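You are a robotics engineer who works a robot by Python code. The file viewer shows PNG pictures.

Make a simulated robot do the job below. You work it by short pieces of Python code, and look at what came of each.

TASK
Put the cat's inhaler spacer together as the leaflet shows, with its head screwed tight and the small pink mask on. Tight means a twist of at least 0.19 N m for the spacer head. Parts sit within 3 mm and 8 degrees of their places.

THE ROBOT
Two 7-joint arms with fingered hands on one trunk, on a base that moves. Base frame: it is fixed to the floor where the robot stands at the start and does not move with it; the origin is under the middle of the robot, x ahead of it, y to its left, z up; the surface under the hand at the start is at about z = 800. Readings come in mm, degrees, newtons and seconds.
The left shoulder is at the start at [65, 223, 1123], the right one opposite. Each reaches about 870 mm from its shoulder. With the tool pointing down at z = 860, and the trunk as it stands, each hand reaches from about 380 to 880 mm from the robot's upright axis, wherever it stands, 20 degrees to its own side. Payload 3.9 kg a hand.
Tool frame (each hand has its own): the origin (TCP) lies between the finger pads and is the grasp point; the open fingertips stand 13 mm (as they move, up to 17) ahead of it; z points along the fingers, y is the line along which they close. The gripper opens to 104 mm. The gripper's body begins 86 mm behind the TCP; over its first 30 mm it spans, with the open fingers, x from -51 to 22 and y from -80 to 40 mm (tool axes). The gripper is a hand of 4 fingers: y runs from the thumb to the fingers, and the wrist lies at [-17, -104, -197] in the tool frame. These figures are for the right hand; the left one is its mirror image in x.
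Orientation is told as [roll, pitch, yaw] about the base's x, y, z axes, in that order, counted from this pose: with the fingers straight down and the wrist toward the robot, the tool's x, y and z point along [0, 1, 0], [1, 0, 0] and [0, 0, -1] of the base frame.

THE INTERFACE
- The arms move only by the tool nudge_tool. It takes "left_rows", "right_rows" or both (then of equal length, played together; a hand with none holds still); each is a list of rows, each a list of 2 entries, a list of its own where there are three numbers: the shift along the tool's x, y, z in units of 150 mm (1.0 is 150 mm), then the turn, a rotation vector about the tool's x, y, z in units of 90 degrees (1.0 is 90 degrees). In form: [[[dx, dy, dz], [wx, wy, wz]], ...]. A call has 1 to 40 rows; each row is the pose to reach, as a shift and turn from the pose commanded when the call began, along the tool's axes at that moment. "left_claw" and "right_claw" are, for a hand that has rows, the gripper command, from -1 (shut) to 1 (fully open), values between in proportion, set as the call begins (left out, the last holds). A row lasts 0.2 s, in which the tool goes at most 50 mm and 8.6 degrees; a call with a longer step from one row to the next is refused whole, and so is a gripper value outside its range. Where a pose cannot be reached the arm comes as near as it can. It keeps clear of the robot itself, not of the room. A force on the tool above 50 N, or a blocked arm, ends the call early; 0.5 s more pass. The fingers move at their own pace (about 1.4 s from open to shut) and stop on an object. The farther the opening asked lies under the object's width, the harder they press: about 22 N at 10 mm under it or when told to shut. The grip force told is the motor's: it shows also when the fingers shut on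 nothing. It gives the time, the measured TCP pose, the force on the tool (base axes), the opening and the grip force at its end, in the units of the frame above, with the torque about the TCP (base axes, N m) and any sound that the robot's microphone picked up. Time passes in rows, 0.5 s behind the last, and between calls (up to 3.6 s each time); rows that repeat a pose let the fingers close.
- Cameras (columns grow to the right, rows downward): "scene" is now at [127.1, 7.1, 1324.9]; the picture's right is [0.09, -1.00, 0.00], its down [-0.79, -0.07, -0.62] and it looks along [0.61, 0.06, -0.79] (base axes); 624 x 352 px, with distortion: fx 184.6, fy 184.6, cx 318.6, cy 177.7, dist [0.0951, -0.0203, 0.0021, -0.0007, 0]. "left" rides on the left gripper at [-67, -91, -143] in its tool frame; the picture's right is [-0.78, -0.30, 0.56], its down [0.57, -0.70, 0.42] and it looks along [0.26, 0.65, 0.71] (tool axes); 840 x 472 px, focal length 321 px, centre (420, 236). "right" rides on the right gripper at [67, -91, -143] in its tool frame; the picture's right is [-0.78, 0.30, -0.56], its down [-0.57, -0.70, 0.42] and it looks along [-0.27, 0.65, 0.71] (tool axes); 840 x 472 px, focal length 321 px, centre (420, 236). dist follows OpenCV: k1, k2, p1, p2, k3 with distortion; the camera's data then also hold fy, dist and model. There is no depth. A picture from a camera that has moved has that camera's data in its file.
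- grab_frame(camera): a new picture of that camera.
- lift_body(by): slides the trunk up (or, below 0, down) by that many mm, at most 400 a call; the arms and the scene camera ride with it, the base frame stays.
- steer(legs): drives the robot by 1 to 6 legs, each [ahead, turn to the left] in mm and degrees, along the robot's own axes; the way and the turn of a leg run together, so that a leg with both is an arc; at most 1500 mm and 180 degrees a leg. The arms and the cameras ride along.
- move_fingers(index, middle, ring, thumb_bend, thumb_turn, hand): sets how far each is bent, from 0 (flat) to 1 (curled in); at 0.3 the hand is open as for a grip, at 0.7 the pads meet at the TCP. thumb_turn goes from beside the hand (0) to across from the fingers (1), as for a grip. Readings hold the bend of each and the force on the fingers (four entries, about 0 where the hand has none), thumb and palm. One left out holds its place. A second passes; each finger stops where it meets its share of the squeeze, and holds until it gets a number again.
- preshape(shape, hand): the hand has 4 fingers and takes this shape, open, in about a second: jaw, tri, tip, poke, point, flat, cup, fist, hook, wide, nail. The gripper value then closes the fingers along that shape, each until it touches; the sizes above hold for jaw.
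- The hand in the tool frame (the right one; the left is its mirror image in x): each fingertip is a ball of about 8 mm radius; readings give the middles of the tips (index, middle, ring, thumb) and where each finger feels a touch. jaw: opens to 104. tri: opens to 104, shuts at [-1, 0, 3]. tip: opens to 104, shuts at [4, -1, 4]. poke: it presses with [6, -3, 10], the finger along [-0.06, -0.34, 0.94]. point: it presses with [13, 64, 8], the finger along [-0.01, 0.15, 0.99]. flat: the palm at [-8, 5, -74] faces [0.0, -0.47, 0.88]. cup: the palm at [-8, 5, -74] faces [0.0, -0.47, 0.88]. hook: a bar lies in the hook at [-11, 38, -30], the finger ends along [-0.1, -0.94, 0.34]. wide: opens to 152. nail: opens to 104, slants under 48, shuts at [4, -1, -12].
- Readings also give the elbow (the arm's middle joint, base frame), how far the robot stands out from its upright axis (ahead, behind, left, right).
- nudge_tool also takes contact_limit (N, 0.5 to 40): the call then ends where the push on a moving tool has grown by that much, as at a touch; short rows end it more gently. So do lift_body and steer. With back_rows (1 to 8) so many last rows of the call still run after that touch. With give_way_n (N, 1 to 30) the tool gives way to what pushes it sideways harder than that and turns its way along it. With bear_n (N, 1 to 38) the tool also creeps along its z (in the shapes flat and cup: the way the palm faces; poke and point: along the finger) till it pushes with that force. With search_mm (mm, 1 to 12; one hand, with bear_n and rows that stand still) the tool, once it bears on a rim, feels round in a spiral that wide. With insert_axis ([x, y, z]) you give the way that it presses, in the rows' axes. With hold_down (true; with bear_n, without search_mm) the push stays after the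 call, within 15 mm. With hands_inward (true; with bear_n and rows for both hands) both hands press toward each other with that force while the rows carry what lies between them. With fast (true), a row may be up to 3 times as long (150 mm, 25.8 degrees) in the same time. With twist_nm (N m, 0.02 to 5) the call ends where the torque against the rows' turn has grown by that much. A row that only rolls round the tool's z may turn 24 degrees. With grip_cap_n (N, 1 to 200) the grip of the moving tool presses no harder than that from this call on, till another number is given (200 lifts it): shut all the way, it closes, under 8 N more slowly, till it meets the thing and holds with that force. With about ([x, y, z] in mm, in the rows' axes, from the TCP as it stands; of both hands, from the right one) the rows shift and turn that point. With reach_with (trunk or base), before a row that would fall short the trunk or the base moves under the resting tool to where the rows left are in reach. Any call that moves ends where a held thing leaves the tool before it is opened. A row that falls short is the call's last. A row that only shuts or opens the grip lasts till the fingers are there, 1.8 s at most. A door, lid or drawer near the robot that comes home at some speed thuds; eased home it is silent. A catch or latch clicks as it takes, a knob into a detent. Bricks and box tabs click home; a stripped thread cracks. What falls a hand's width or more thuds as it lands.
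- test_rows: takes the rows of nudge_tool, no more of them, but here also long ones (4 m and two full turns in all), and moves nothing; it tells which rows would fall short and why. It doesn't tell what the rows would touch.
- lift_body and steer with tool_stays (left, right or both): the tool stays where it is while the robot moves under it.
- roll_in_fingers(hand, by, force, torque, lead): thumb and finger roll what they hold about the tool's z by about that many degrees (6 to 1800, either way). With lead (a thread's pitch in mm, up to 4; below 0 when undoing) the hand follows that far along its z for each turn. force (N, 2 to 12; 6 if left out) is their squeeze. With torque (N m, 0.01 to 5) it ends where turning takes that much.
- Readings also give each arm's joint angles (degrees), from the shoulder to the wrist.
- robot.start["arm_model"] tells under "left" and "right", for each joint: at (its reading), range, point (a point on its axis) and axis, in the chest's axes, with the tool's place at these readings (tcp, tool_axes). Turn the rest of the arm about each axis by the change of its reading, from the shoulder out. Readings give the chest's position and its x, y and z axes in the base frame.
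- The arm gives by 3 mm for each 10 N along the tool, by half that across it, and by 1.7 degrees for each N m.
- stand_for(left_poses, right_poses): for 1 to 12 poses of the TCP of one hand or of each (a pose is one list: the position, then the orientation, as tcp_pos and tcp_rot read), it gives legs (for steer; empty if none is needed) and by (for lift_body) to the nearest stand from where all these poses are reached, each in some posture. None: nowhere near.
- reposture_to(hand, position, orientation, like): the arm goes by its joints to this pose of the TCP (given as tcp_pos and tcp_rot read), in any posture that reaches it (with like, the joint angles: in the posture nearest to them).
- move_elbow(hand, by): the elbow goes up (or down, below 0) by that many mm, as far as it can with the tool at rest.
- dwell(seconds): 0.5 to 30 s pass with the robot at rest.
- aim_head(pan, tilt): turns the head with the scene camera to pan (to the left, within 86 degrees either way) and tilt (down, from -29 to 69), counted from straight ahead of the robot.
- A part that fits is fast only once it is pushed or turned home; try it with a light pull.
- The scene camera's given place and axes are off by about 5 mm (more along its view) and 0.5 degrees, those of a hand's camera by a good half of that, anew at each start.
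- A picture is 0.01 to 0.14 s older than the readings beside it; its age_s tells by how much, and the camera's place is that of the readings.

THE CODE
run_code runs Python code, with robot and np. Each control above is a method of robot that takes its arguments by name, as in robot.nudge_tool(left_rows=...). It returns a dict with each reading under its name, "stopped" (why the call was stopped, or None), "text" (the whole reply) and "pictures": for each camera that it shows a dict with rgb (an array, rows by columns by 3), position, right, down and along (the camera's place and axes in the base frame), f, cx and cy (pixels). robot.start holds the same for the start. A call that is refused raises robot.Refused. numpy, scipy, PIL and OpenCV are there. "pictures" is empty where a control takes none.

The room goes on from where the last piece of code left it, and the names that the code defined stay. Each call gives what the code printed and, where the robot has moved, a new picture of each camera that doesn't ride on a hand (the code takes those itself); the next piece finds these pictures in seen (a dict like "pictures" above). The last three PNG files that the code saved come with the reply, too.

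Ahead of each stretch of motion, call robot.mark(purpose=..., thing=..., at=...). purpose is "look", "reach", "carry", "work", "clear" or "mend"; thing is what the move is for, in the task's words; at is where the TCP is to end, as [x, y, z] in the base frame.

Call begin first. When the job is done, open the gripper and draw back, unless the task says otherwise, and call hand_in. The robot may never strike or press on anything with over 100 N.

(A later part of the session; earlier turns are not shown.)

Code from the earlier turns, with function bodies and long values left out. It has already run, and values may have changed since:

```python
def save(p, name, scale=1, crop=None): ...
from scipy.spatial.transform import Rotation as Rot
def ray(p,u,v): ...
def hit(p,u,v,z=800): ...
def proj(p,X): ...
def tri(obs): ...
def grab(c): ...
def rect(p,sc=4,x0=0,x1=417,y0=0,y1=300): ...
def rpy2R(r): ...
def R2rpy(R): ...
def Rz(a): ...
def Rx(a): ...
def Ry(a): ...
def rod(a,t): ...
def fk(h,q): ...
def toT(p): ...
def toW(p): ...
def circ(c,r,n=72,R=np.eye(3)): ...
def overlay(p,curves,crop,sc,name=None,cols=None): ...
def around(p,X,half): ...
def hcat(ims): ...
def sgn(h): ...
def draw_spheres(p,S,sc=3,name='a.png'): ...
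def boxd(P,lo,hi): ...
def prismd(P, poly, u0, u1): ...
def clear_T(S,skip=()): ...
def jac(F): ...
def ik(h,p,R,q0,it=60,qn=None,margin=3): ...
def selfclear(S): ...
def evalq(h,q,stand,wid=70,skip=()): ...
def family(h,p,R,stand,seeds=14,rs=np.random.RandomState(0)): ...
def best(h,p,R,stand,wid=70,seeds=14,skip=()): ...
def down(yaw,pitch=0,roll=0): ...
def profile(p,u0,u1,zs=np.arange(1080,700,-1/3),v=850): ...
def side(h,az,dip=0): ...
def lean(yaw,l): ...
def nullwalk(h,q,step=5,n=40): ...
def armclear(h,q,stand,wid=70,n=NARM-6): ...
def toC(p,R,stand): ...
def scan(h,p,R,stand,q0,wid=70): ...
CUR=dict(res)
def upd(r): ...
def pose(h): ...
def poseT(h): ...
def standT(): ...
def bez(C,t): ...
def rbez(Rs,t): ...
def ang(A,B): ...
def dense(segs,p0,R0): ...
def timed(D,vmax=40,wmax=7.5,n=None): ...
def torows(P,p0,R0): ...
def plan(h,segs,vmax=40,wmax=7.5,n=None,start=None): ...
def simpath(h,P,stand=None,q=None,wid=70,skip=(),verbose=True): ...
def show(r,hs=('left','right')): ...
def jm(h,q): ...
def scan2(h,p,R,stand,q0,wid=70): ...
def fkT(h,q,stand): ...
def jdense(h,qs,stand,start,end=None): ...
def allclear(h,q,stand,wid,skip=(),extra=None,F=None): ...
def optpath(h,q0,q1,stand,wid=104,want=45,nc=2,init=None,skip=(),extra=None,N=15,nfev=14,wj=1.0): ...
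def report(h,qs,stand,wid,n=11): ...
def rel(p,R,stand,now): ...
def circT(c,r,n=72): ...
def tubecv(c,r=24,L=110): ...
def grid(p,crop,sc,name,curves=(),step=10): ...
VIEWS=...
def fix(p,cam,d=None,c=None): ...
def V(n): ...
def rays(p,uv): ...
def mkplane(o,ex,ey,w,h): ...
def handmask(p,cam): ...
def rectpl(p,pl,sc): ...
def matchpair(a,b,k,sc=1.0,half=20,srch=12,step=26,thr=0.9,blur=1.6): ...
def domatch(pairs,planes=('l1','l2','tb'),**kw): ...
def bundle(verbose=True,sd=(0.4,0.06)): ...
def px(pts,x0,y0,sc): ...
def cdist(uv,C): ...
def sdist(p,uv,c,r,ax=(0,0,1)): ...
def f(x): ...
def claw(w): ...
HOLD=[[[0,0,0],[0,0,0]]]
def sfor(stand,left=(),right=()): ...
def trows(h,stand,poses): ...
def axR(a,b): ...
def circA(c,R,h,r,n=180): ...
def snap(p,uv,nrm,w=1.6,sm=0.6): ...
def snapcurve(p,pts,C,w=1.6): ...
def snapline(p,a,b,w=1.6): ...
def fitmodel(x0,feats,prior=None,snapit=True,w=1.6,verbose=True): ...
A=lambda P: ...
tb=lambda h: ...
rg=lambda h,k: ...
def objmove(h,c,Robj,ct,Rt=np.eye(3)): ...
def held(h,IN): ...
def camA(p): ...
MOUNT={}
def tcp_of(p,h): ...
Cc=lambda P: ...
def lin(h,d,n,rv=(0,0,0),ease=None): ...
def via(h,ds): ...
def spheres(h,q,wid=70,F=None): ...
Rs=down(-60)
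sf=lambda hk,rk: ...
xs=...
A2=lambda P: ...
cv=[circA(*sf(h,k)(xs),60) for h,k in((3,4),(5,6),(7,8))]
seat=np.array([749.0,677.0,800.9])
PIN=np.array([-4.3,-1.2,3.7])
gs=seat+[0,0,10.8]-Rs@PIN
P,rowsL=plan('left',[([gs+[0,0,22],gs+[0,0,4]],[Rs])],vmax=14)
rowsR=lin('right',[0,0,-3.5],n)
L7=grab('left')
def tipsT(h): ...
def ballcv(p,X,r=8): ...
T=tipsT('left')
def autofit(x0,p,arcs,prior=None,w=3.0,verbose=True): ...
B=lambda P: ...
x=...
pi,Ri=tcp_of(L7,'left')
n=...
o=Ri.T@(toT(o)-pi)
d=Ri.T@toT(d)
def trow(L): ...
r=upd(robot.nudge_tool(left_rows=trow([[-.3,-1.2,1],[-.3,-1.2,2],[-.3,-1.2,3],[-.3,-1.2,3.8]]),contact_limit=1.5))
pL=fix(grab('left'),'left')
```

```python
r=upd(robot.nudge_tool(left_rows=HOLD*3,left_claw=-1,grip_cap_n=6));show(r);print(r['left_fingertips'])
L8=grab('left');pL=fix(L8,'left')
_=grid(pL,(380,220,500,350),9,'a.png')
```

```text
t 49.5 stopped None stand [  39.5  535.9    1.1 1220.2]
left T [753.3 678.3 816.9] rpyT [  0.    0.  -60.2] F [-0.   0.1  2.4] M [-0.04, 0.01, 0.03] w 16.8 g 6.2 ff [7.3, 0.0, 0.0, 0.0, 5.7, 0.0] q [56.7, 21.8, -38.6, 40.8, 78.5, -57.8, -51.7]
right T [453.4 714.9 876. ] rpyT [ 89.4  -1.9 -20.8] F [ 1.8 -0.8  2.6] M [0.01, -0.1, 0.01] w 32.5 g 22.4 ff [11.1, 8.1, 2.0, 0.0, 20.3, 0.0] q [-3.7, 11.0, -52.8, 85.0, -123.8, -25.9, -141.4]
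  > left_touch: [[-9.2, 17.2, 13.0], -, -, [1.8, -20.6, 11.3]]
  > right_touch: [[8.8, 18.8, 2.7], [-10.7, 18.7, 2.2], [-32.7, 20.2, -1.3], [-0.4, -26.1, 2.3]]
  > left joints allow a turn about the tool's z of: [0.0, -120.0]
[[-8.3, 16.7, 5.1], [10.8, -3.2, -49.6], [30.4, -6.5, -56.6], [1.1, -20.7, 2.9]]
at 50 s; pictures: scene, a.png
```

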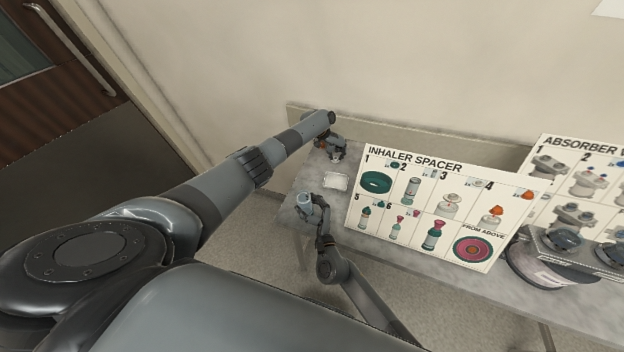

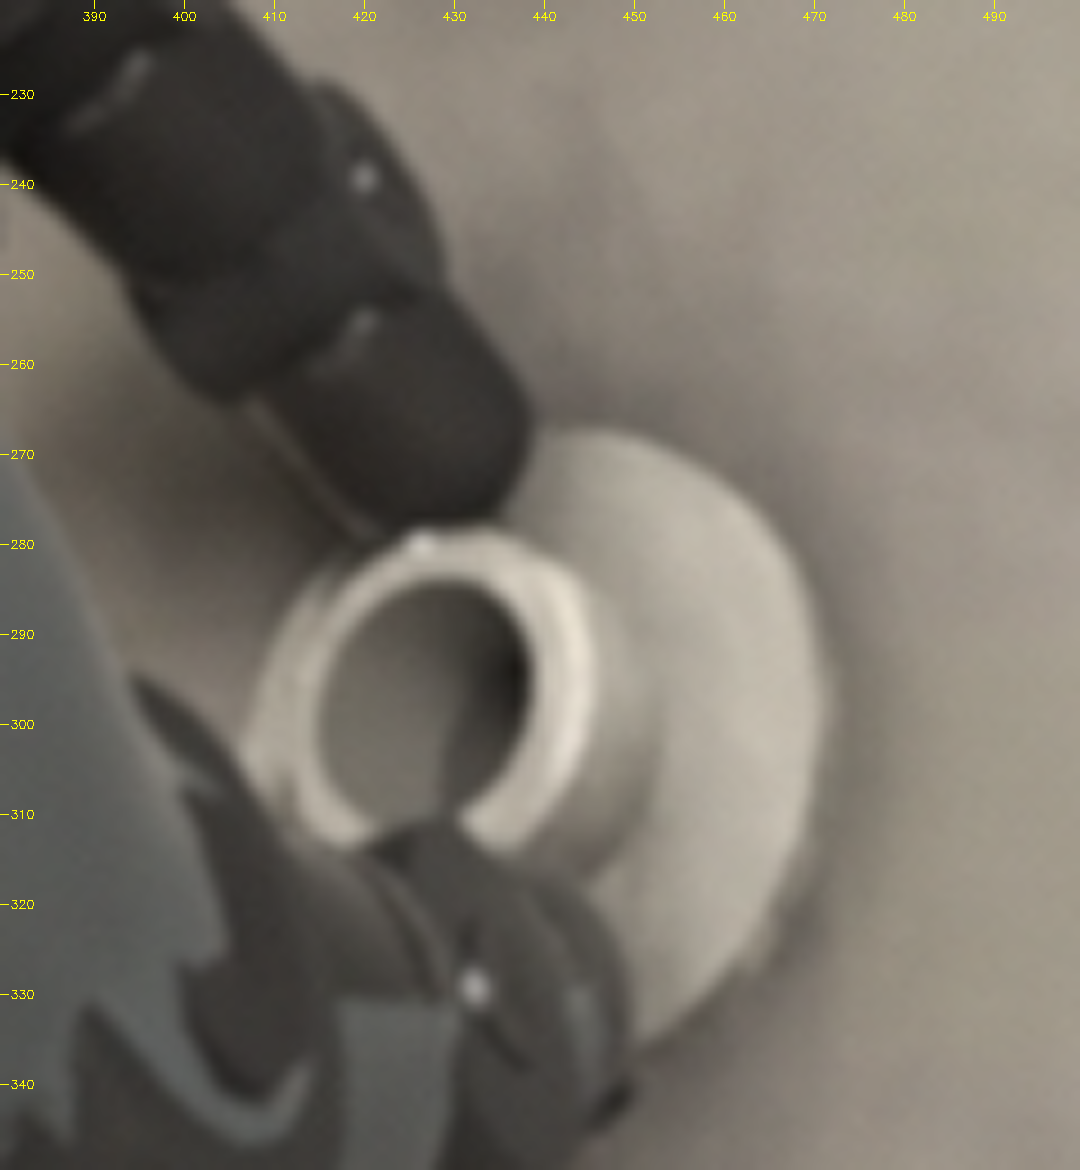

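```python
R12=grab('right');pR=fix(R12,'right')
B=lambda P:px(P,470,310,5)
def fit_tube(pR,x0,extra=(),w=3.0,verbose=True):
    # x: ring bottom centre, tilt; tube bottom 4.3 above it
    fn=lambda h,r:(lambda x:(x[:3],axR(x[3],x[4]),h,r))
    feats=[(pR,'c',A([(560,107),(460,200),(350,325),(250,465),(160,615),(105,720)]),fn(118.4,23.9),1),
    (pR,'s',A([(860,318),(1190,568)]),fn(80,23.9),1),(pR,'s',A([(285,868),(610,1075)]),fn(80,23.9),1),
    (pR,'c',B([(1060-656,150),(1087-656,250),(1075-656,350),(1020-656,450),(940-656,510),(850-656,520),(770-656,495)]),fn(0,27.4),1)]+[(p,k,uv,fn(h,r),wt) for p,k,uv,h,r,wt in extra]
    return fitmodel(x0,feats,prior=lambda x:np.array([(x[2]-801)/1.0]),w=w,verbose=verbose)
xa=fit_tube(pR,[448,711,801,0,0]);top=xa[:3]+axR(xa[3],xa[4])[:,2]*118.4;print('top',top)
_=grid(pR,(300,200,600,440),4,'a.png',[circA(xa[:3],axR(xa[3],xa[4]),h,r_,90) for h,r_ in((0,27.4),(16.4,27.4),(118.4,23.9))])
SEAT_IN=np.array([-4.0,-2,14.5])
Rt=down(-88);pt=top+[0,0,12]-Rt@SEAT_IN
p_,R_=poseT('left')
P,rowsL=plan('left',[([p_+[0,0,25],p_+[-10,0,70],p_+[-80,8,115]],[R_]),([p_+[-160,17,165],pt+[0,0,70],pt],[Rt,Rt])],vmax=36)
Q=simpath('left',P,wid=22,verbose=1)
t=robot.test_rows(left_rows=rowsL)['text'];print(t)
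```

```text
x [448.77, 710.16, 801.81, -1.84, -0.35] +- [0.15, 0.18, 0.09, 0.2, 0.21]
  res [(18, -0.12, 1.01), (21, -0.0, 0.05), (20, -0.01, 0.35), (36, 0.11, 0.68)]
top [448.  714.  920.2]
0 [752. 678. 833.] [ 55  25 -39  48  77 -59 -47]  [('rail', 38), ('wall', 60)]
1 [742. 679. 863.] [ 52  30 -38  59  76 -62 -40]  [('rail', 48), ('tray', 66)]
2 [723. 681. 890.] [ 49  34 -37  71  74 -65 -34]  [('rail', 66), ('tray', 71)]
3 [700. 683. 912.] [ 46  39 -36  81  74 -67 -29]  [('tray', 81), ('rail', 90)]
4 [675. 686. 931.] [ 42  43 -34  91  74 -68 -24]  [('tray', 95), ('leaf1', 103)]
5 [647. 689. 947.] [ 40  46 -32  97  78 -72 -27]  [('leaf1', 92), ('tray', 111)]
6 [617. 693. 960.] [ 38  49 -30 103  81 -74 -30]  [('leaf1', 89), ('rhand', 108)]
7 [587. 696. 971.] [ 35  53 -27 109  85 -76 -31]  [('rhand', 90), ('leaf1', 92)]
8 [557. 700. 980.] [ 31  56 -24 115  88 -78 -32]  [('rhand', 77), ('tube', 85)]
9 [525. 703. 985.] [ 27  59 -21 121  91 -78 -34]  [('tube', 66), ('rhand', 72)]
10 [493. 707. 985.] [ 22  62 -18 126  94 -78 -35]  [('tube', 54), ('rhand', 72)]
11 [464. 711. 974.] [ 16  64 -15 131  95 -77 -37]  [('tube', 42), ('rhand', 53)]
12 [453. 712. 956.] [ 13  64 -16 132  93 -76 -39]  [('tube', 24), ('rhand', 41)]
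13 [452. 712. 947.] [ 12  64 -17 132  92 -75 -40]  [('tube', 15), ('rhand', 34)]
every row is in reach
left fingertips at the last pose, as now bent (base frame): [[630.0, 530.0, 939.0], [653.0, 545.0, 993.0], [672.0, 544.0, 1001.0], [648.0, 564.0, 941.0]]
at 50 s; pictures: scene, a.png
```

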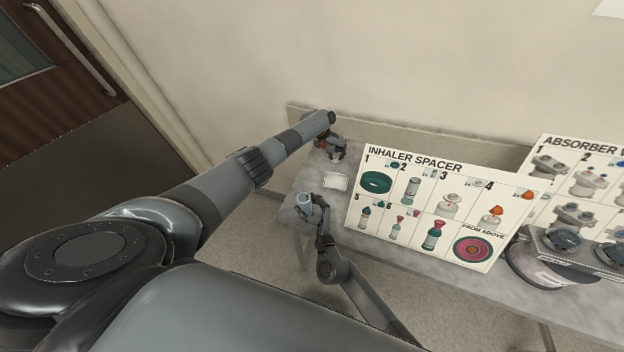

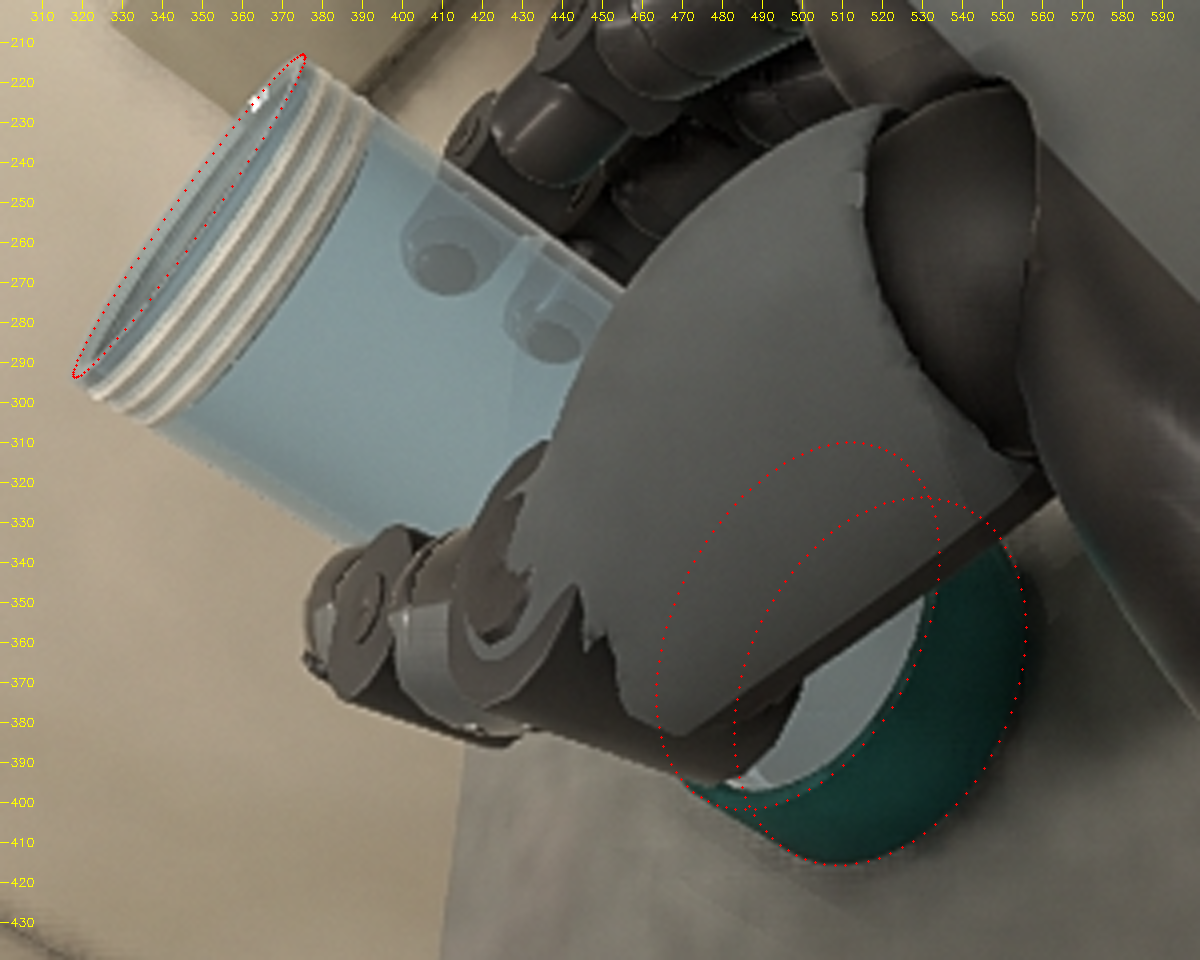

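```python
robot.mark(purpose='carry',thing='white valve seat into the tube',at=toW(pt-[0,0,15]).tolist())
r=upd(robot.nudge_tool(left_rows=rowsL));show(r);print(pt)
L9=grab('left');R13=grab('right');VIEWS.update(L9=(L9,'left'),R13=(R13,'right'))
_=grid(V('L9'),(385,235,515,365),10,'a.png');_=grid(V('R13'),(270,170,410,320),9,'b.png');save(R13,'r.png',1.5)
print(tcp_of(L9,'left')[0])
```

```text
t 52.8 stopped None stand [  40.   536.1    1.1 1220.4]
left T [451.3 710.7 942.2] rpyT [  0.    0.1 -87.7] F [-0.5  0.2  0. ] M [0.0, -0.03, -0.01] w 16.5 g 6.2 ff [5.3, 0.1, 0.0, 0.1, 5.5, 0.0] q [12.6, 64.1, -17.7, 131.7, 91.4, -74.2, -39.6]
right T [453.7 714.9 874.5] rpyT [ 89.4  -1.9 -20.7] F [ 1.2 -1.6  3.2] M [0.01, -0.02, -0.05] w 33.0 g 22.1 ff [10.8, 7.8, 2.3, 0.0, 20.0, 0.1] q [-3.7, 10.9, -52.8, 84.9, -123.8, -25.8, -141.4]
  > left_touch: [[-9.6, 18.4, 13.2], -, -, [3.2, -21.0, 10.7]]
  > right_touch: [[8.9, 19.1, 3.2], [-10.3, 19.1, 2.0], [-30.3, 19.5, -2.1], [0.1, -25.8, 2.2]]
  > left joints allow a turn about the tool's z of: [170.0, -40.0]
[452.1 712.1 946.7]
[451.8 709.3 943.9]
at 53 s; pictures: scene, a.png, b.png, r.png
```

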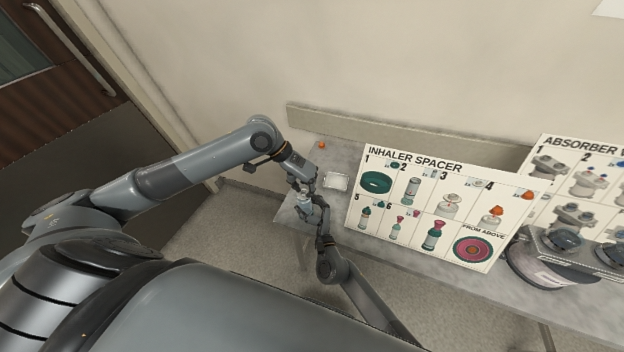

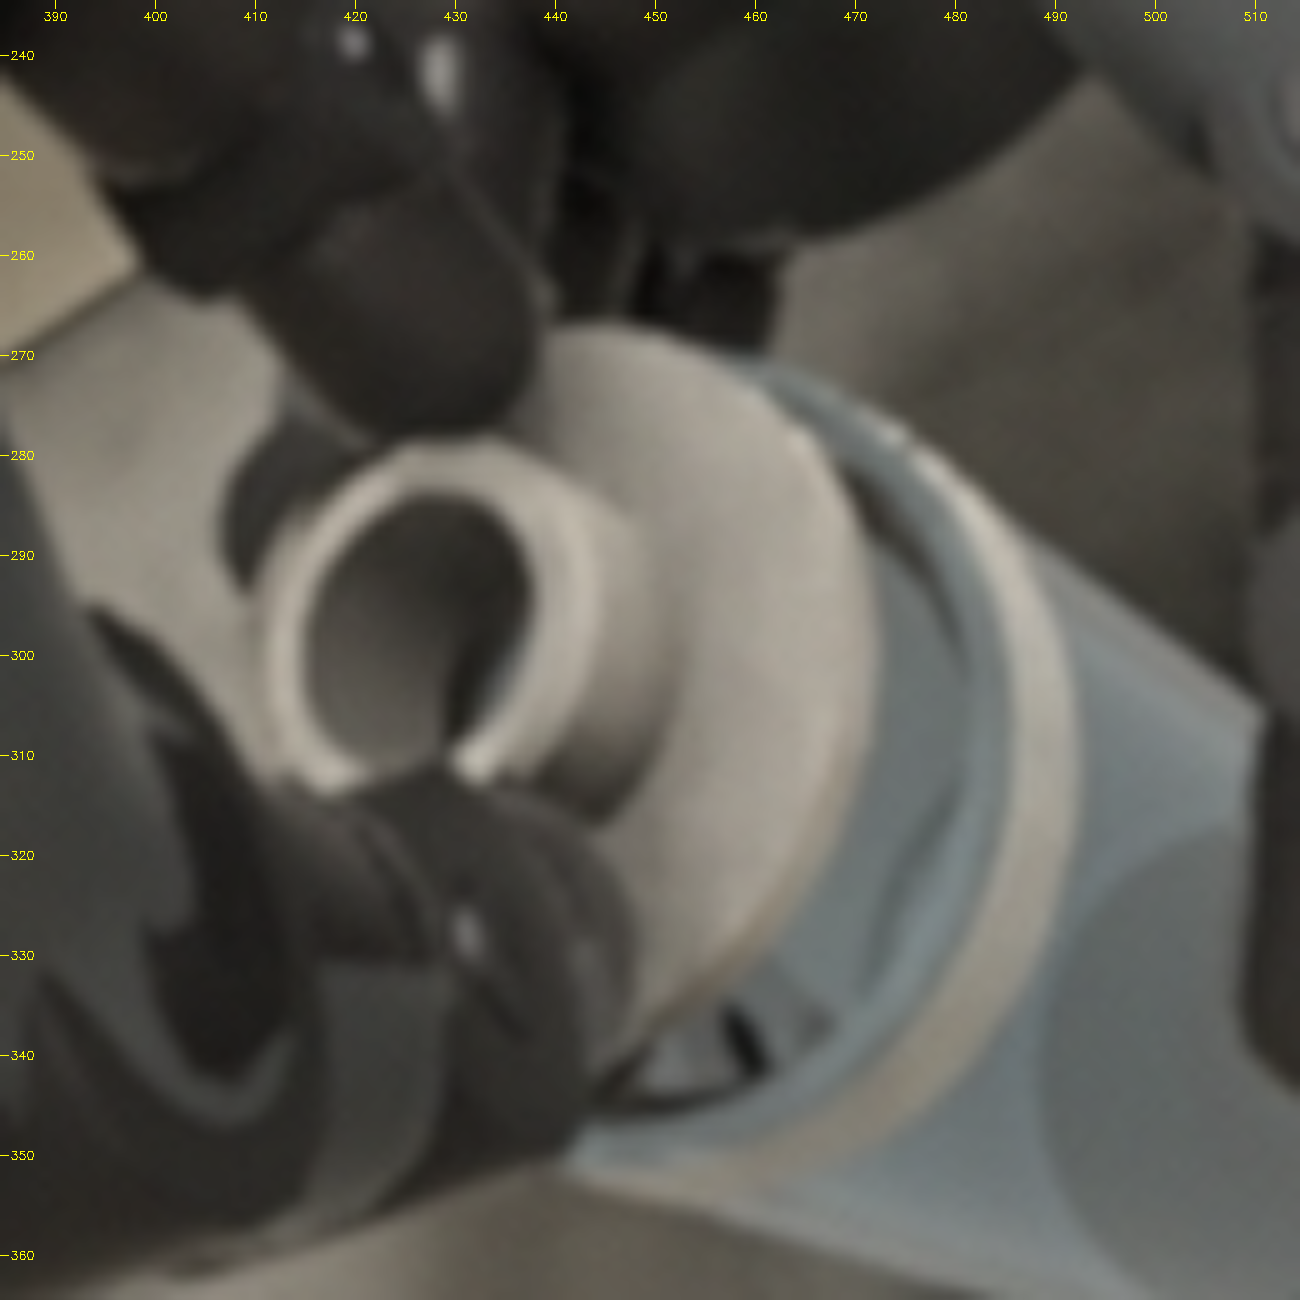

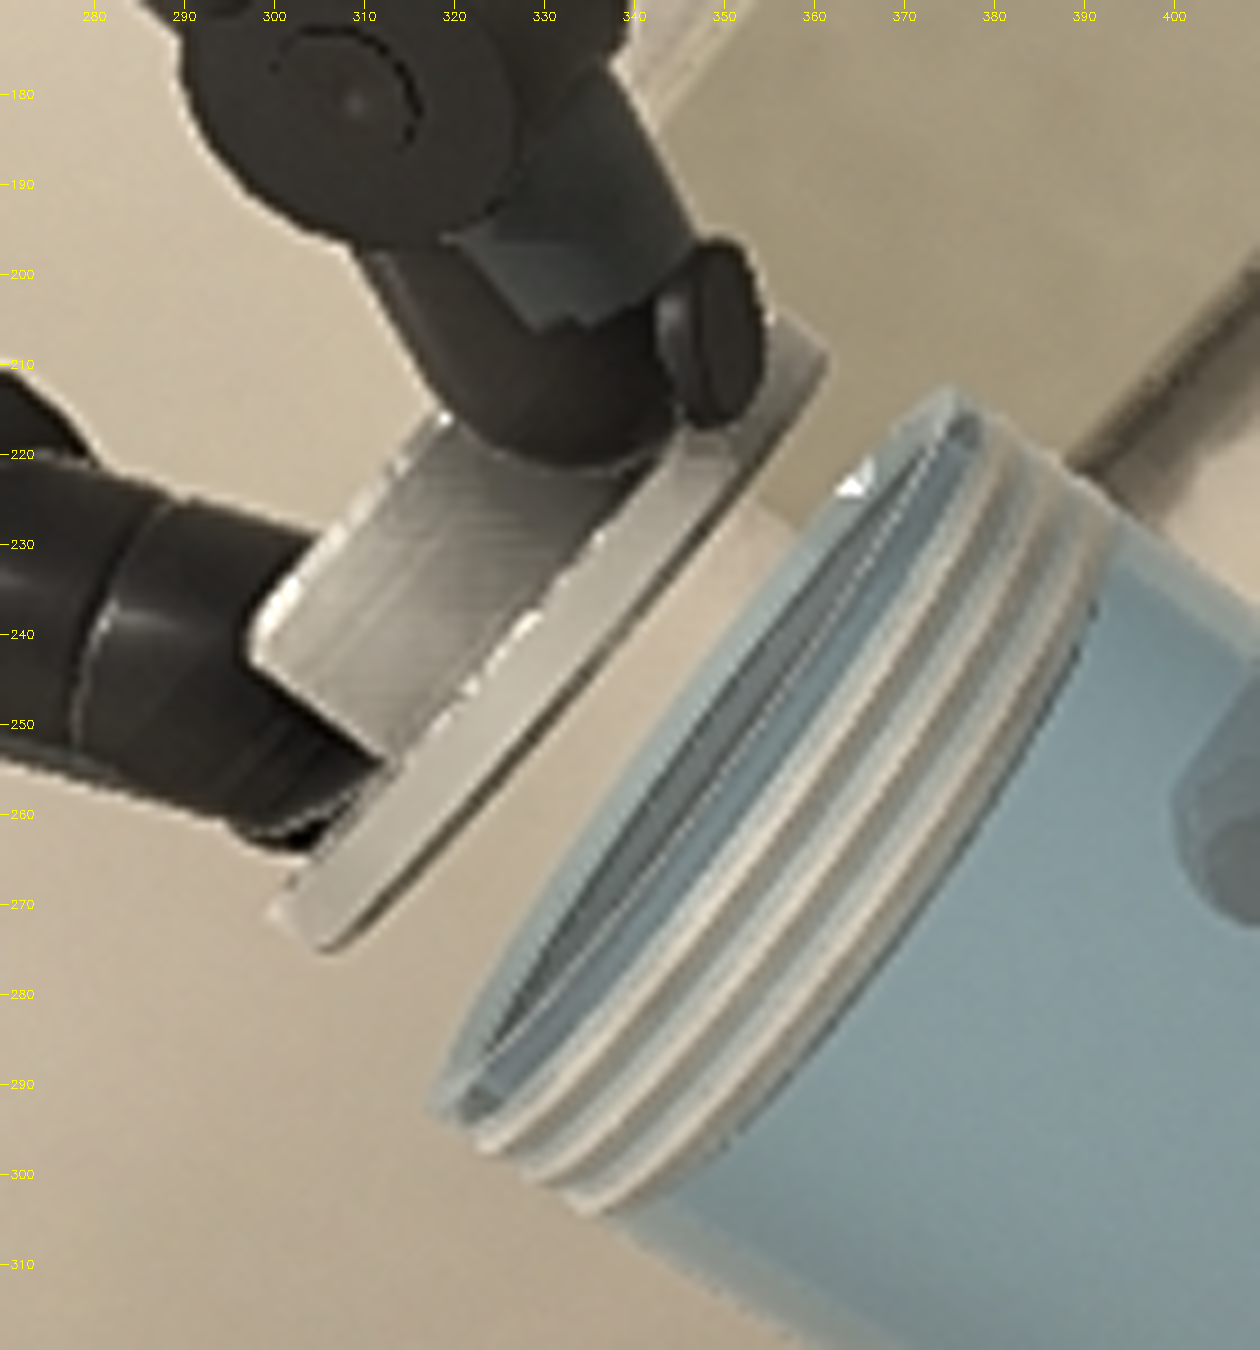

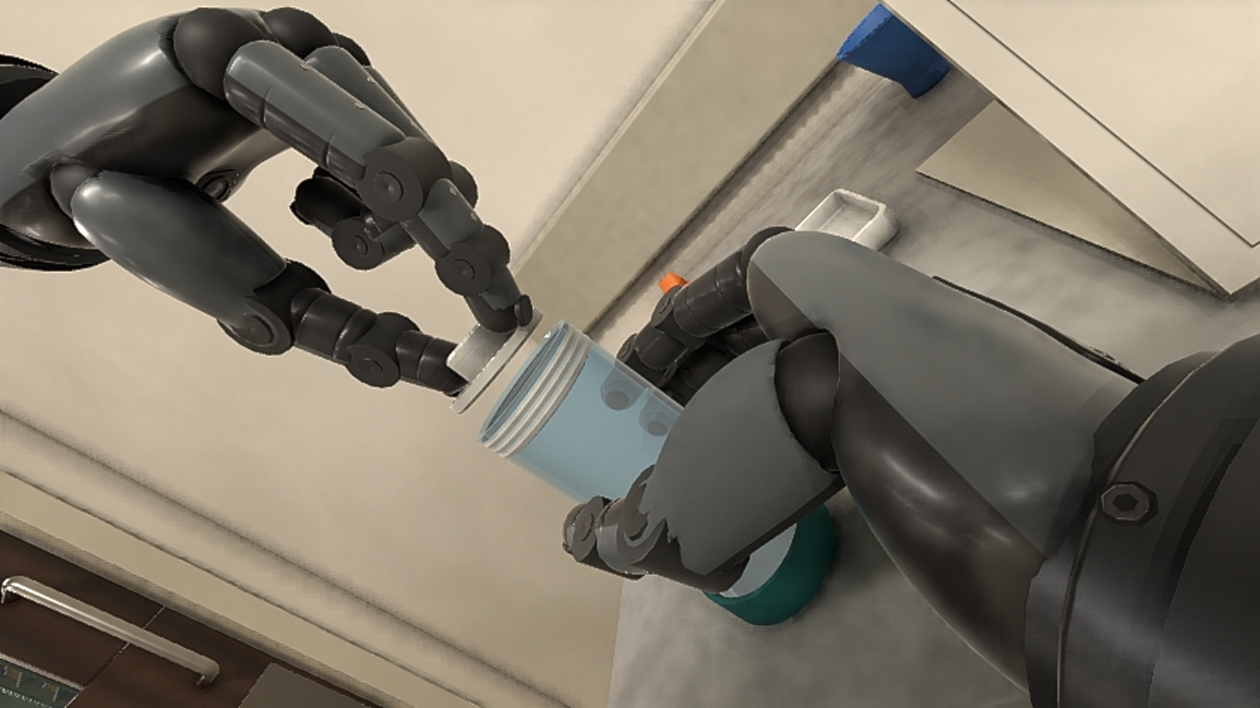

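```python
pL=V('L9');pR=V('R13')
BL_=lambda P:px(P,385,235,10);BR_=lambda P:px(P,270,170,9)
# x: seat c(3), tilt(2), tube top c(3), tilt(2), left-camera shift(3), disc thickness, inner r
def ob(i,h,r,sh):
    def fn(x):
        return (x[i:i+3]-(x[10:13] if sh else 0),axR(x[i+3],x[i+4]),h(x) if callable(h) else h,r(x) if callable(r) else r)
    return fn
th=lambda x:x[13]
tubeR=lambda i:[(pR,'c',BR_([(935,393),(830,505),(700,660),(570,835),(470,1000),(428,1095)]),ob(i,0,23.9,0),1),
 (pR,'s',A([(860,318),(1190,568)]),ob(i,-30,23.9,0),1),(pR,'s',A([(285,875),(610,1082)]),ob(i,-30,23.9,0),1),
 (pR,'c',B([(1060-656,150),(1087-656,250),(1075-656,350),(1020-656,450),(940-656,510),(850-656,520),(770-656,495)]),ob(i,-118.4,27.4,0),0.7)]
feats=tubeR(5)+[
(pR,'c',BR_([(828,365),(770,470),(650,620),(520,765),(400,895),(335,950)]),ob(0,0,21.25,0),1),
(pR,'s',BR_([(262,668),(372,755)]),ob(0,7,10.9,0),1),
(pR,'s',BR_([(785,318),(822,347)]),ob(0,1.5,21.25,0),1),(pR,'s',BR_([(278,918),(315,947)]),ob(0,1.5,21.25,0),1),
(pL,'c',BL_([(570,322),(650,328),(740,372)]),ob(0,th,21.25,1),1),
(pL,'c',BL_([(850,490),(880,620),(865,770),(800,910),(700,1010)]),ob(0,0,21.25,1),1),
(pL,'c',BL_([(320,740),(303,650),(340,545),(425,490),(505,520),(535,600),(505,690)]),ob(0,lambda x:x[13]+10.2,7.6,1),1),
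(pL,'c',BL_([(930,490),(995,620),(1008,760),(975,910),(890,1050),(780,1130),(680,1165)]),ob(5,0,23.9,1),0.5),
(pL,'s',BL_([(1060,560),(1250,700)]),ob(5,-30,23.9,1),1),(pL,'s',BL_([(760,1222),(1050,1290)]),ob(5,-30,23.9,1),1)]
x=fitmodel([448,711,929,0,0,448,713,920,0,0,0,0,0,3,21.8],feats,prior=lambda x:np.r_[x[10:13]/1.0,(x[13]-3)/0.5,(x[14]-21.8)],w=1.2)
print('tube top - seat',np.round(x[5:8]-x[:3],2))
cvs=lambda sh:[circA(*ob(*a,sh)(x),90) for a in((0,0,21.25),(0,th,21.25),(0,13,7.6),(5,0,23.9),(5,0,21.8))]
_=grid(pL,(385,235,515,365),8,'a.png',cvs(1));_=grid(pR,(270,170,410,320),8,'b.png',cvs(0))
```

```text
x [447.32, 713.08, 927.82, 1.93, 1.2, 447.04, 713.34, 920.15, -1.27, -0.65, -0.71, -0.13, -3.33, 2.19, 21.8] +- [0.15, 0.14, 0.11, 0.27, 0.32, 0.23, 0.18, 0.07, 0.14, 0.14, 0.19, 0.28, 0.53, 0.22, 1.0]
  res [(42, 0.04, 0.2), (21, 0.11, 0.05), (2, -0.05, 0.04), (36, 0.03, 0.35), (34, 0.03, 0.11), (7, 0.1, 0.02), (2, -1.55, 0.01), (2, -1.78, 0.48), (9, 0.13, 0.12), (21, -0.12, 0.12), (67, -0.17, 0.11), (19, 0.53, 0.54), (10, -0.03, 0.11), (3, 0.05, 0.09)]
tube top - seat [-0.3  0.3 -7.7]
at 53 s; pictures: a.png, b.png
```

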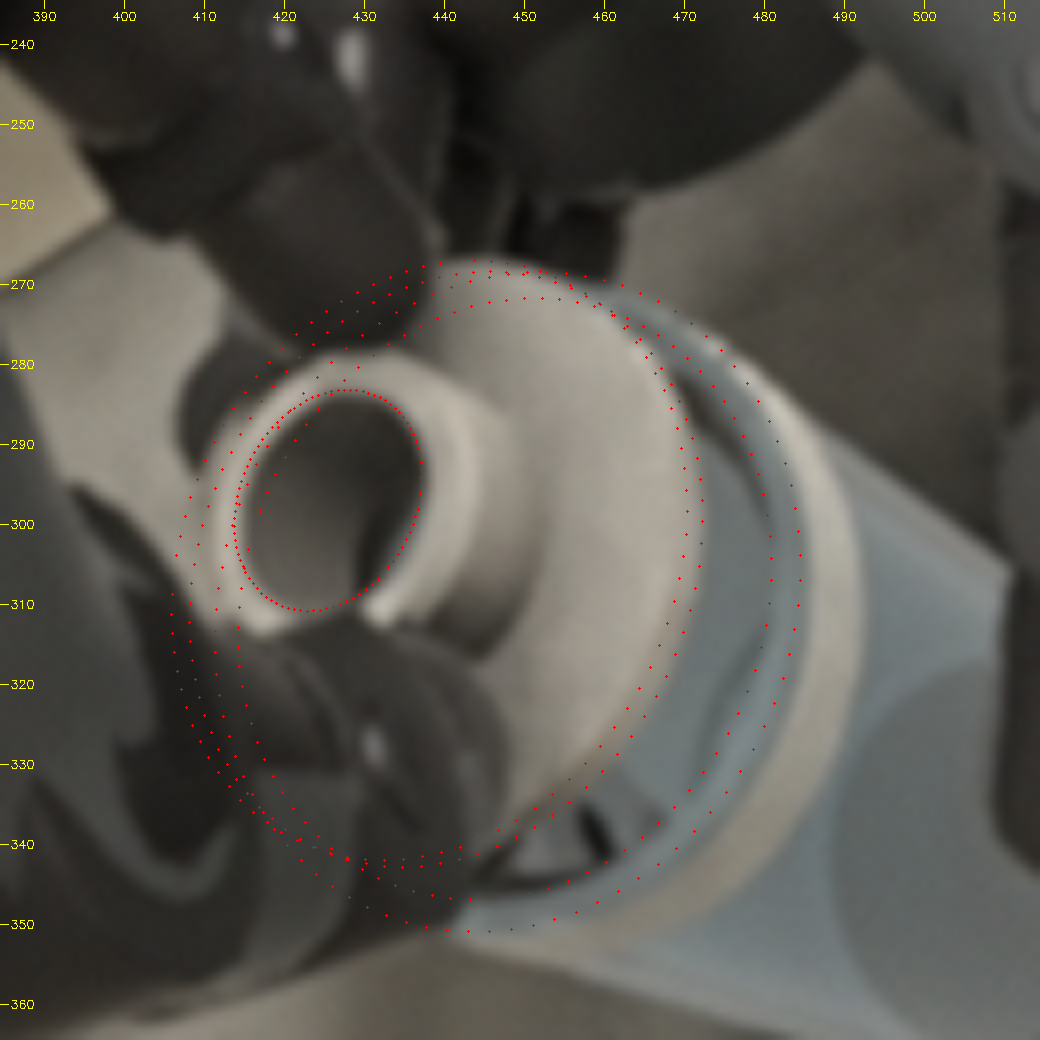

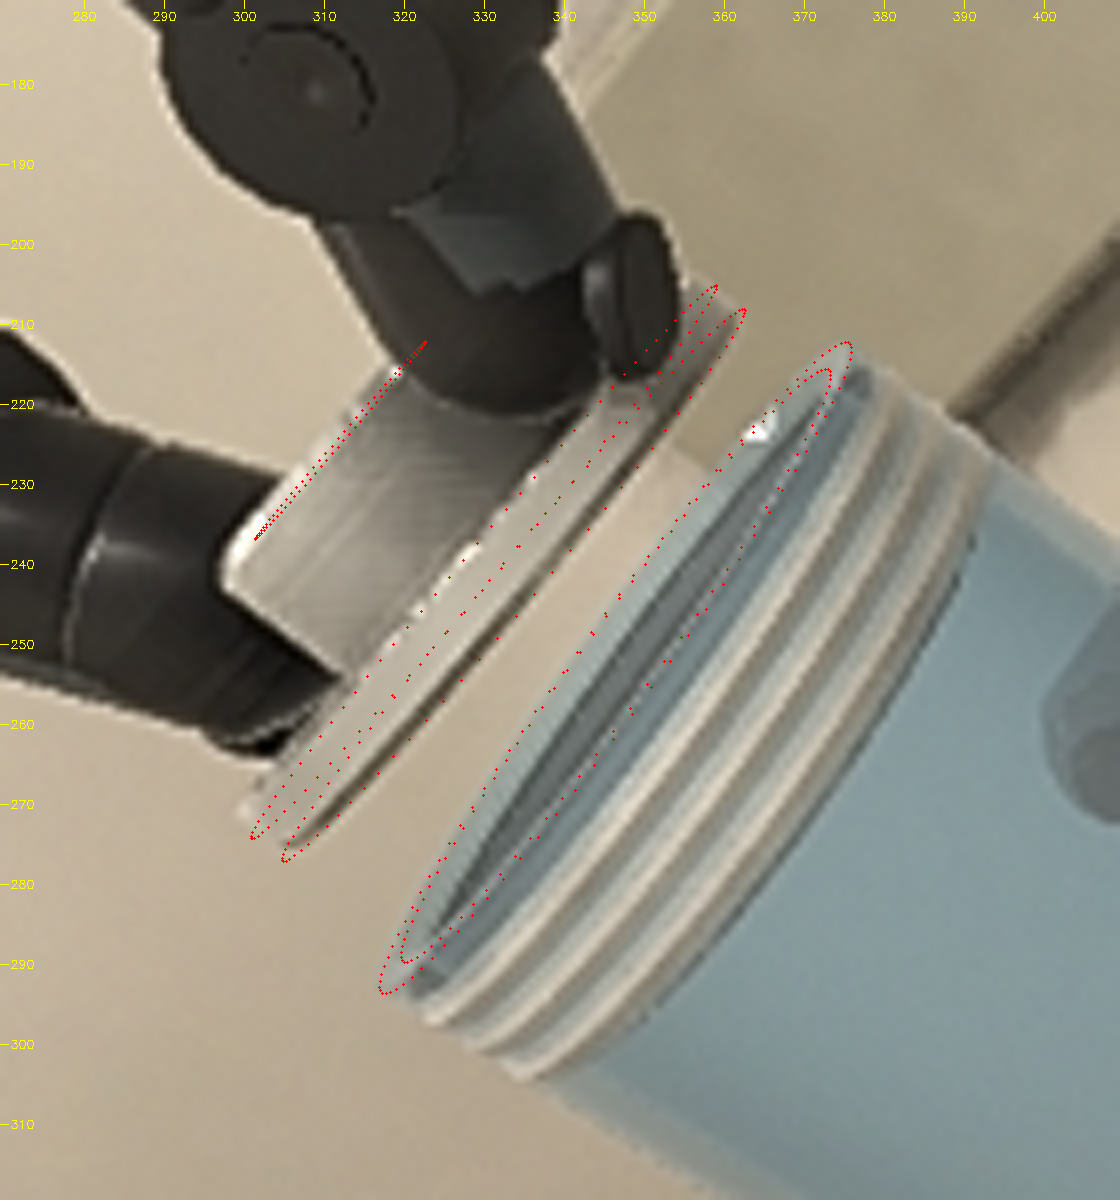

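```python
rs_=lambda x:x[14];rsL=lambda x:x[14]+x[15]
feats=tubeR(5)+[
(pR,'c',BR_([(828,365),(770,470),(650,620),(520,765),(400,895),(335,950)]),ob(0,0,rs_,0),1),
(pR,'c',BR_([(272,905),(300,868),(340,818)]),ob(0,th,rs_,0),1),(pR,'c',BR_([(560,582),(610,525),(665,460)]),ob(0,th,rs_,0),1),
(pR,'s',BR_([(262,668),(372,755)]),ob(0,7,10.8,0),1),
(pR,'s',BR_([(785,318),(822,347)]),ob(0,1.5,rs_,0),1),(pR,'s',BR_([(278,918),(315,947)]),ob(0,1.5,rs_,0),1),
(pL,'c',BL_([(570,322),(650,328),(740,372)]),ob(0,th,rsL,1),1),
(pL,'c',BL_([(850,490),(880,620),(865,770),(800,910),(700,1010)]),ob(0,0,rsL,1),1),
(pL,'c',BL_([(320,740),(303,650),(340,545),(425,490),(505,520),(535,600),(505,690)]),ob(0,lambda x:x[13]+10.2,7.6,1),1),
(pL,'c',BL_([(930,490),(995,620),(1008,760),(975,910),(890,1050),(780,1130),(680,1165)]),ob(5,-0.7,23.9,1),0.5),
(pL,'s',BL_([(1060,560),(1250,700)]),ob(5,-30,23.9,1),1),(pL,'s',BL_([(760,1222),(1050,1290)]),ob(5,-30,23.9,1),1)]
x=fitmodel(np.r_[x[:13],3.2,20.6,0.3],feats,prior=lambda x:np.r_[x[10:13]/1.0,(x[13]-3)/0.5,(x[15]-0.3)/0.2],w=1.2)
print('tube top - seat',np.round(x[5:8]-x[:3],2))
cvs=lambda sh:[circA(*ob(*a,sh)(x),90) for a in((0,0,rs_),(0,th,rs_),(0,13.4,7.6),(5,0,23.9),(5,0,21.5))]
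save(hcat([grid(pL,(385,235,515,365),6,None,cvs(1)),grid(pR,(280,180,400,310),6,None,cvs(0))]),'a.png')
```

```text
x [446.94, 712.93, 927.54, 1.57, 2.14, 447.23, 713.47, 920.2, -1.38, -0.49, -0.82, 0.12, -1.71, 4.03, 20.47, 0.09] +- [0.17, 0.13, 0.07, 0.12, 0.23, 0.22, 0.18, 0.07, 0.14, 0.13, 0.19, 0.25, 0.38, 0.06, 0.08, 0.12]
  res [(42, 0.01, 0.2), (21, 0.14, 0.05), (2, 0.01, 0.04), (36, -0.06, 0.36), (47, 0.1, 0.22), (14, 0.08, 0.24), (6, -0.03, 0.18), (7, 0.16, 0.02), (2, 0.09, 0.02), (2, -0.49, 0.48), (8, 0.44, 0.1), (22, -0.27, 0.3), (68, -0.28, 0.34), (28, 0.41, 0.48), (10, 0.06, 0.06), (3, 0.05, 0.08)]
tube top - seat [ 0.3  0.5 -7.3]
at 53 s; pictures: a.png
```

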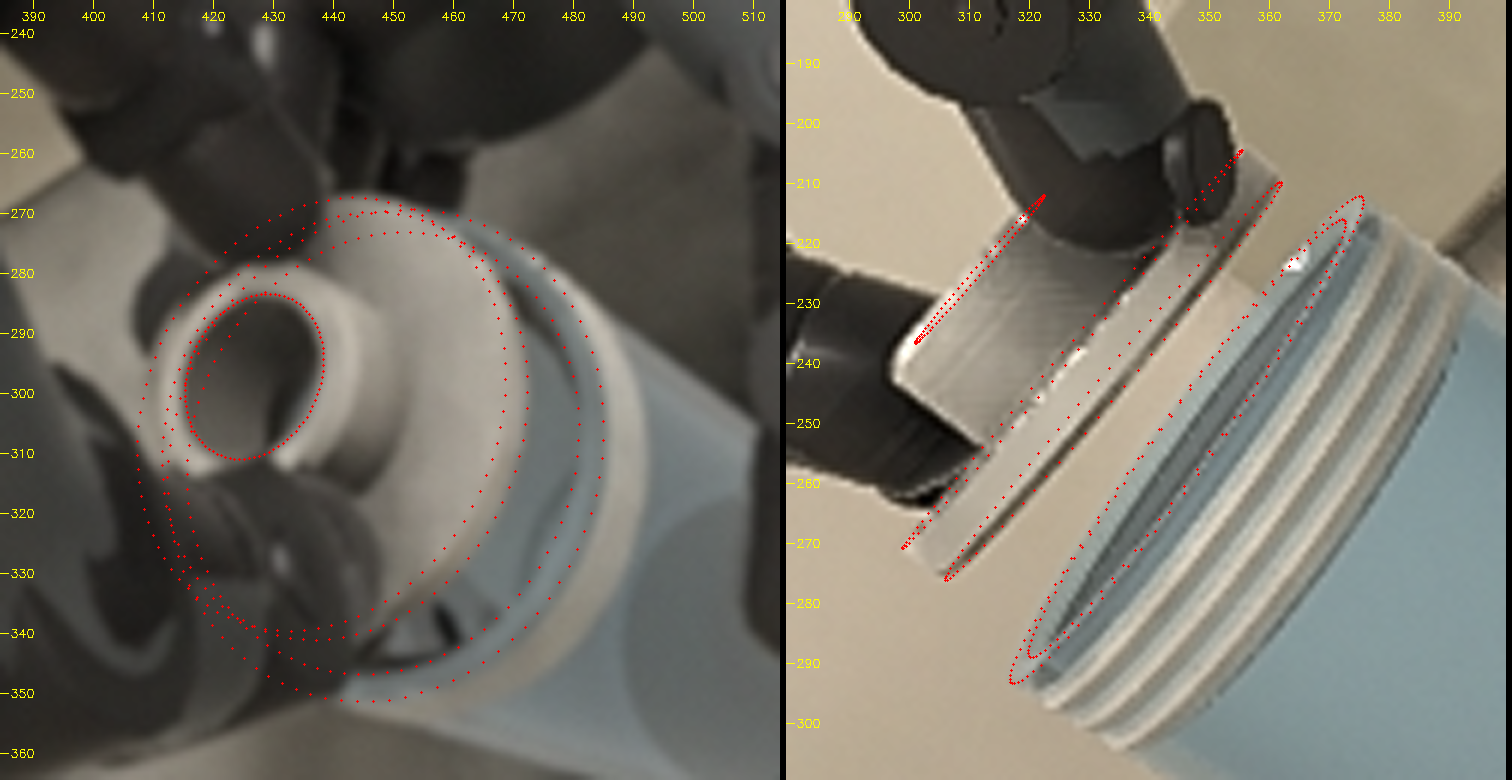

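```python
def objrows(h,c,steps):
    """steps: list of (shift, rotvec deg) of the held object about its point c (table frame)"""
    p,R=poseT(h);P=[]
    for d,rv in steps:
        dR=Rot.from_rotvec(np.radians(rv)).as_matrix();P.append((c+np.array(d)+dR@(p-c),dR@R))
    return torows(P,p,R)
p_,R_=poseT('left');c=p_+R_@SEAT_IN
rv=np.array([-2.4,-2.2,0]);d=np.array([0.2,0.4,0])
steps=[(d*.5+[0,0,-2],rv*.5),(d+[0,0,-4.5],rv)]+[(d+[0,0,-z],rv) for z in (6,7.3,8.5,9.7,10.7,11.7,12.5)]
r=upd(robot.nudge_tool(left_rows=objrows('left',c,steps),contact_limit=1.5));show(r)
L10=grab('left');R14=grab('right')
save(hcat([grid(fix(L10,'left'),(385,235,515,365),7,None),grid(fix(R14,'right'),(280,180,410,310),7,None)]),'a.png')
```

```text
t 55.3 stopped stopped in row 9 (left hand): the force on the tool changed by as much as was asked; the commanded pose now lies on the row's line, as far along as the tool got stand [  38.4  535.1    1.1 1223.1]
left T [450.4 710.8 932.7] rpyT [  2.4  -2.7 -87.8] F [ 0.4 -0.2  0.9] M [0.0, 0.0, 0.01] w 16.5 g 5.8 ff [5.8, 0.0, 0.0, 0.0, 6.3, 0.0] q [8.4, 64.2, -16.6, 132.1, 90.8, -70.0, -43.8]
right T [453.2 714.8 874.7] rpyT [ 89.3  -1.8 -20.7] F [ 0.1 -0.7  1.7] M [0.04, 0.02, -0.02] w 32.7 g 22.3 ff [10.9, 7.7, 2.0, 0.0, 20.8, 0.1] q [-3.6, 11.0, -52.9, 84.7, -123.8, -26.0, -141.1]
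  > left_touch: [[-9.5, 18.8, 12.8], -, -, [2.8, -20.4, 11.0]]
  > right_touch: [[9.2, 19.2, 2.6], [-11.2, 19.2, 1.7], [-32.0, 19.2, -0.7], [0.3, -26.5, 1.8]]
  > left joints allow a turn about the tool's z of: [170.0, -40.0]
  > stopped in row 9 (left hand): the force on the tool changed by as much as was asked; the commanded pose now lies on the row's line, as far along as the tool got
at 55 s; pictures: scene, a.png
```

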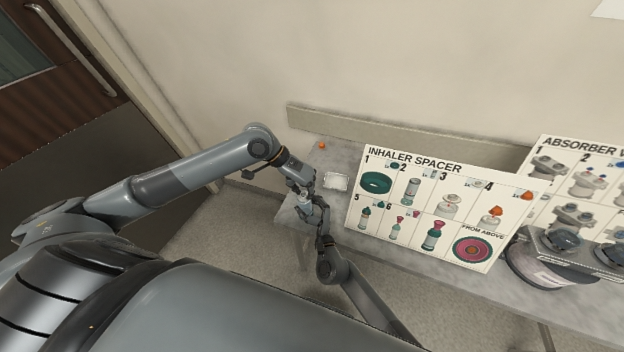

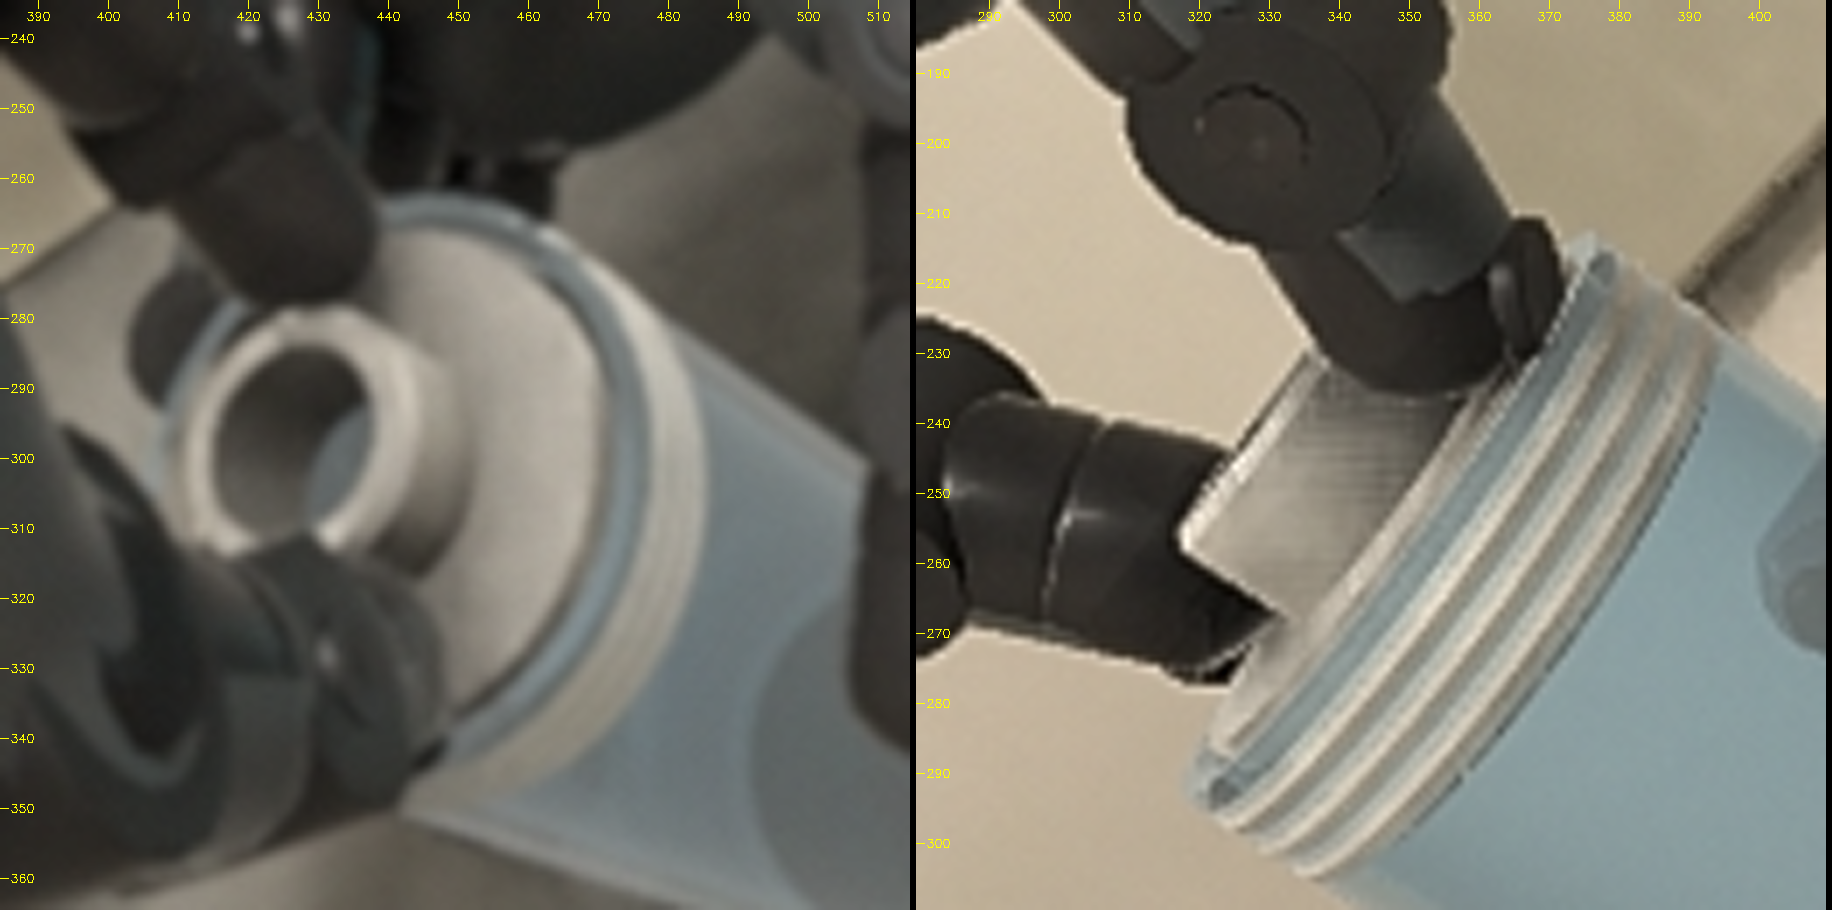

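```python
robot.mark(purpose='clear',thing='white valve seat',at=CUR['left_tcp_pos'])
r=upd(robot.nudge_tool(left_rows=trow([[0,0,0],[0,0,-0.5],[0,0,-3]]),left_claw=claw(34)));show(r)
L11=grab('left');R15=grab('right')
save(hcat([grid(fix(L11,'left'),(385,235,515,365),7,None),grid(fix(R15,'right'),(280,180,410,310),7,None)]),'a.png')
```

```text
t 57.0 stopped None stand [  38.5  535.1    1.1 1223.1]
left T [450.5 711.7 935.5] rpyT [  2.2  -2.7 -87.7] F [0.3 0.1 1. ] M [-0.04, -0.03, 0.05] w 36.5 g 0.1 ff [0.0, 0.0, 0.0, 0.0, 0.0, 0.0] q [8.6, 64.3, -16.3, 132.2, 91.1, -70.2, -43.6]
right T [453.4 714.7 874.7] rpyT [ 89.4  -1.7 -20.9] F [-0.3  0.2  0.7] M [0.06, 0.03, 0.0] w 32.6 g 21.7 ff [10.9, 7.4, 2.4, 0.0, 21.0, 0.0] q [-3.6, 11.0, -52.9, 84.7, -123.8, -26.0, -141.1]
  > right_touch: [[9.7, 18.5, 2.4], [-10.5, 17.6, 1.8], [-33.0, 19.7, -1.1], [0.5, -25.7, 2.3]]
  > left joints allow a turn about the tool's z of: [170.0, -40.0]
at 57 s; pictures: scene, a.png
```

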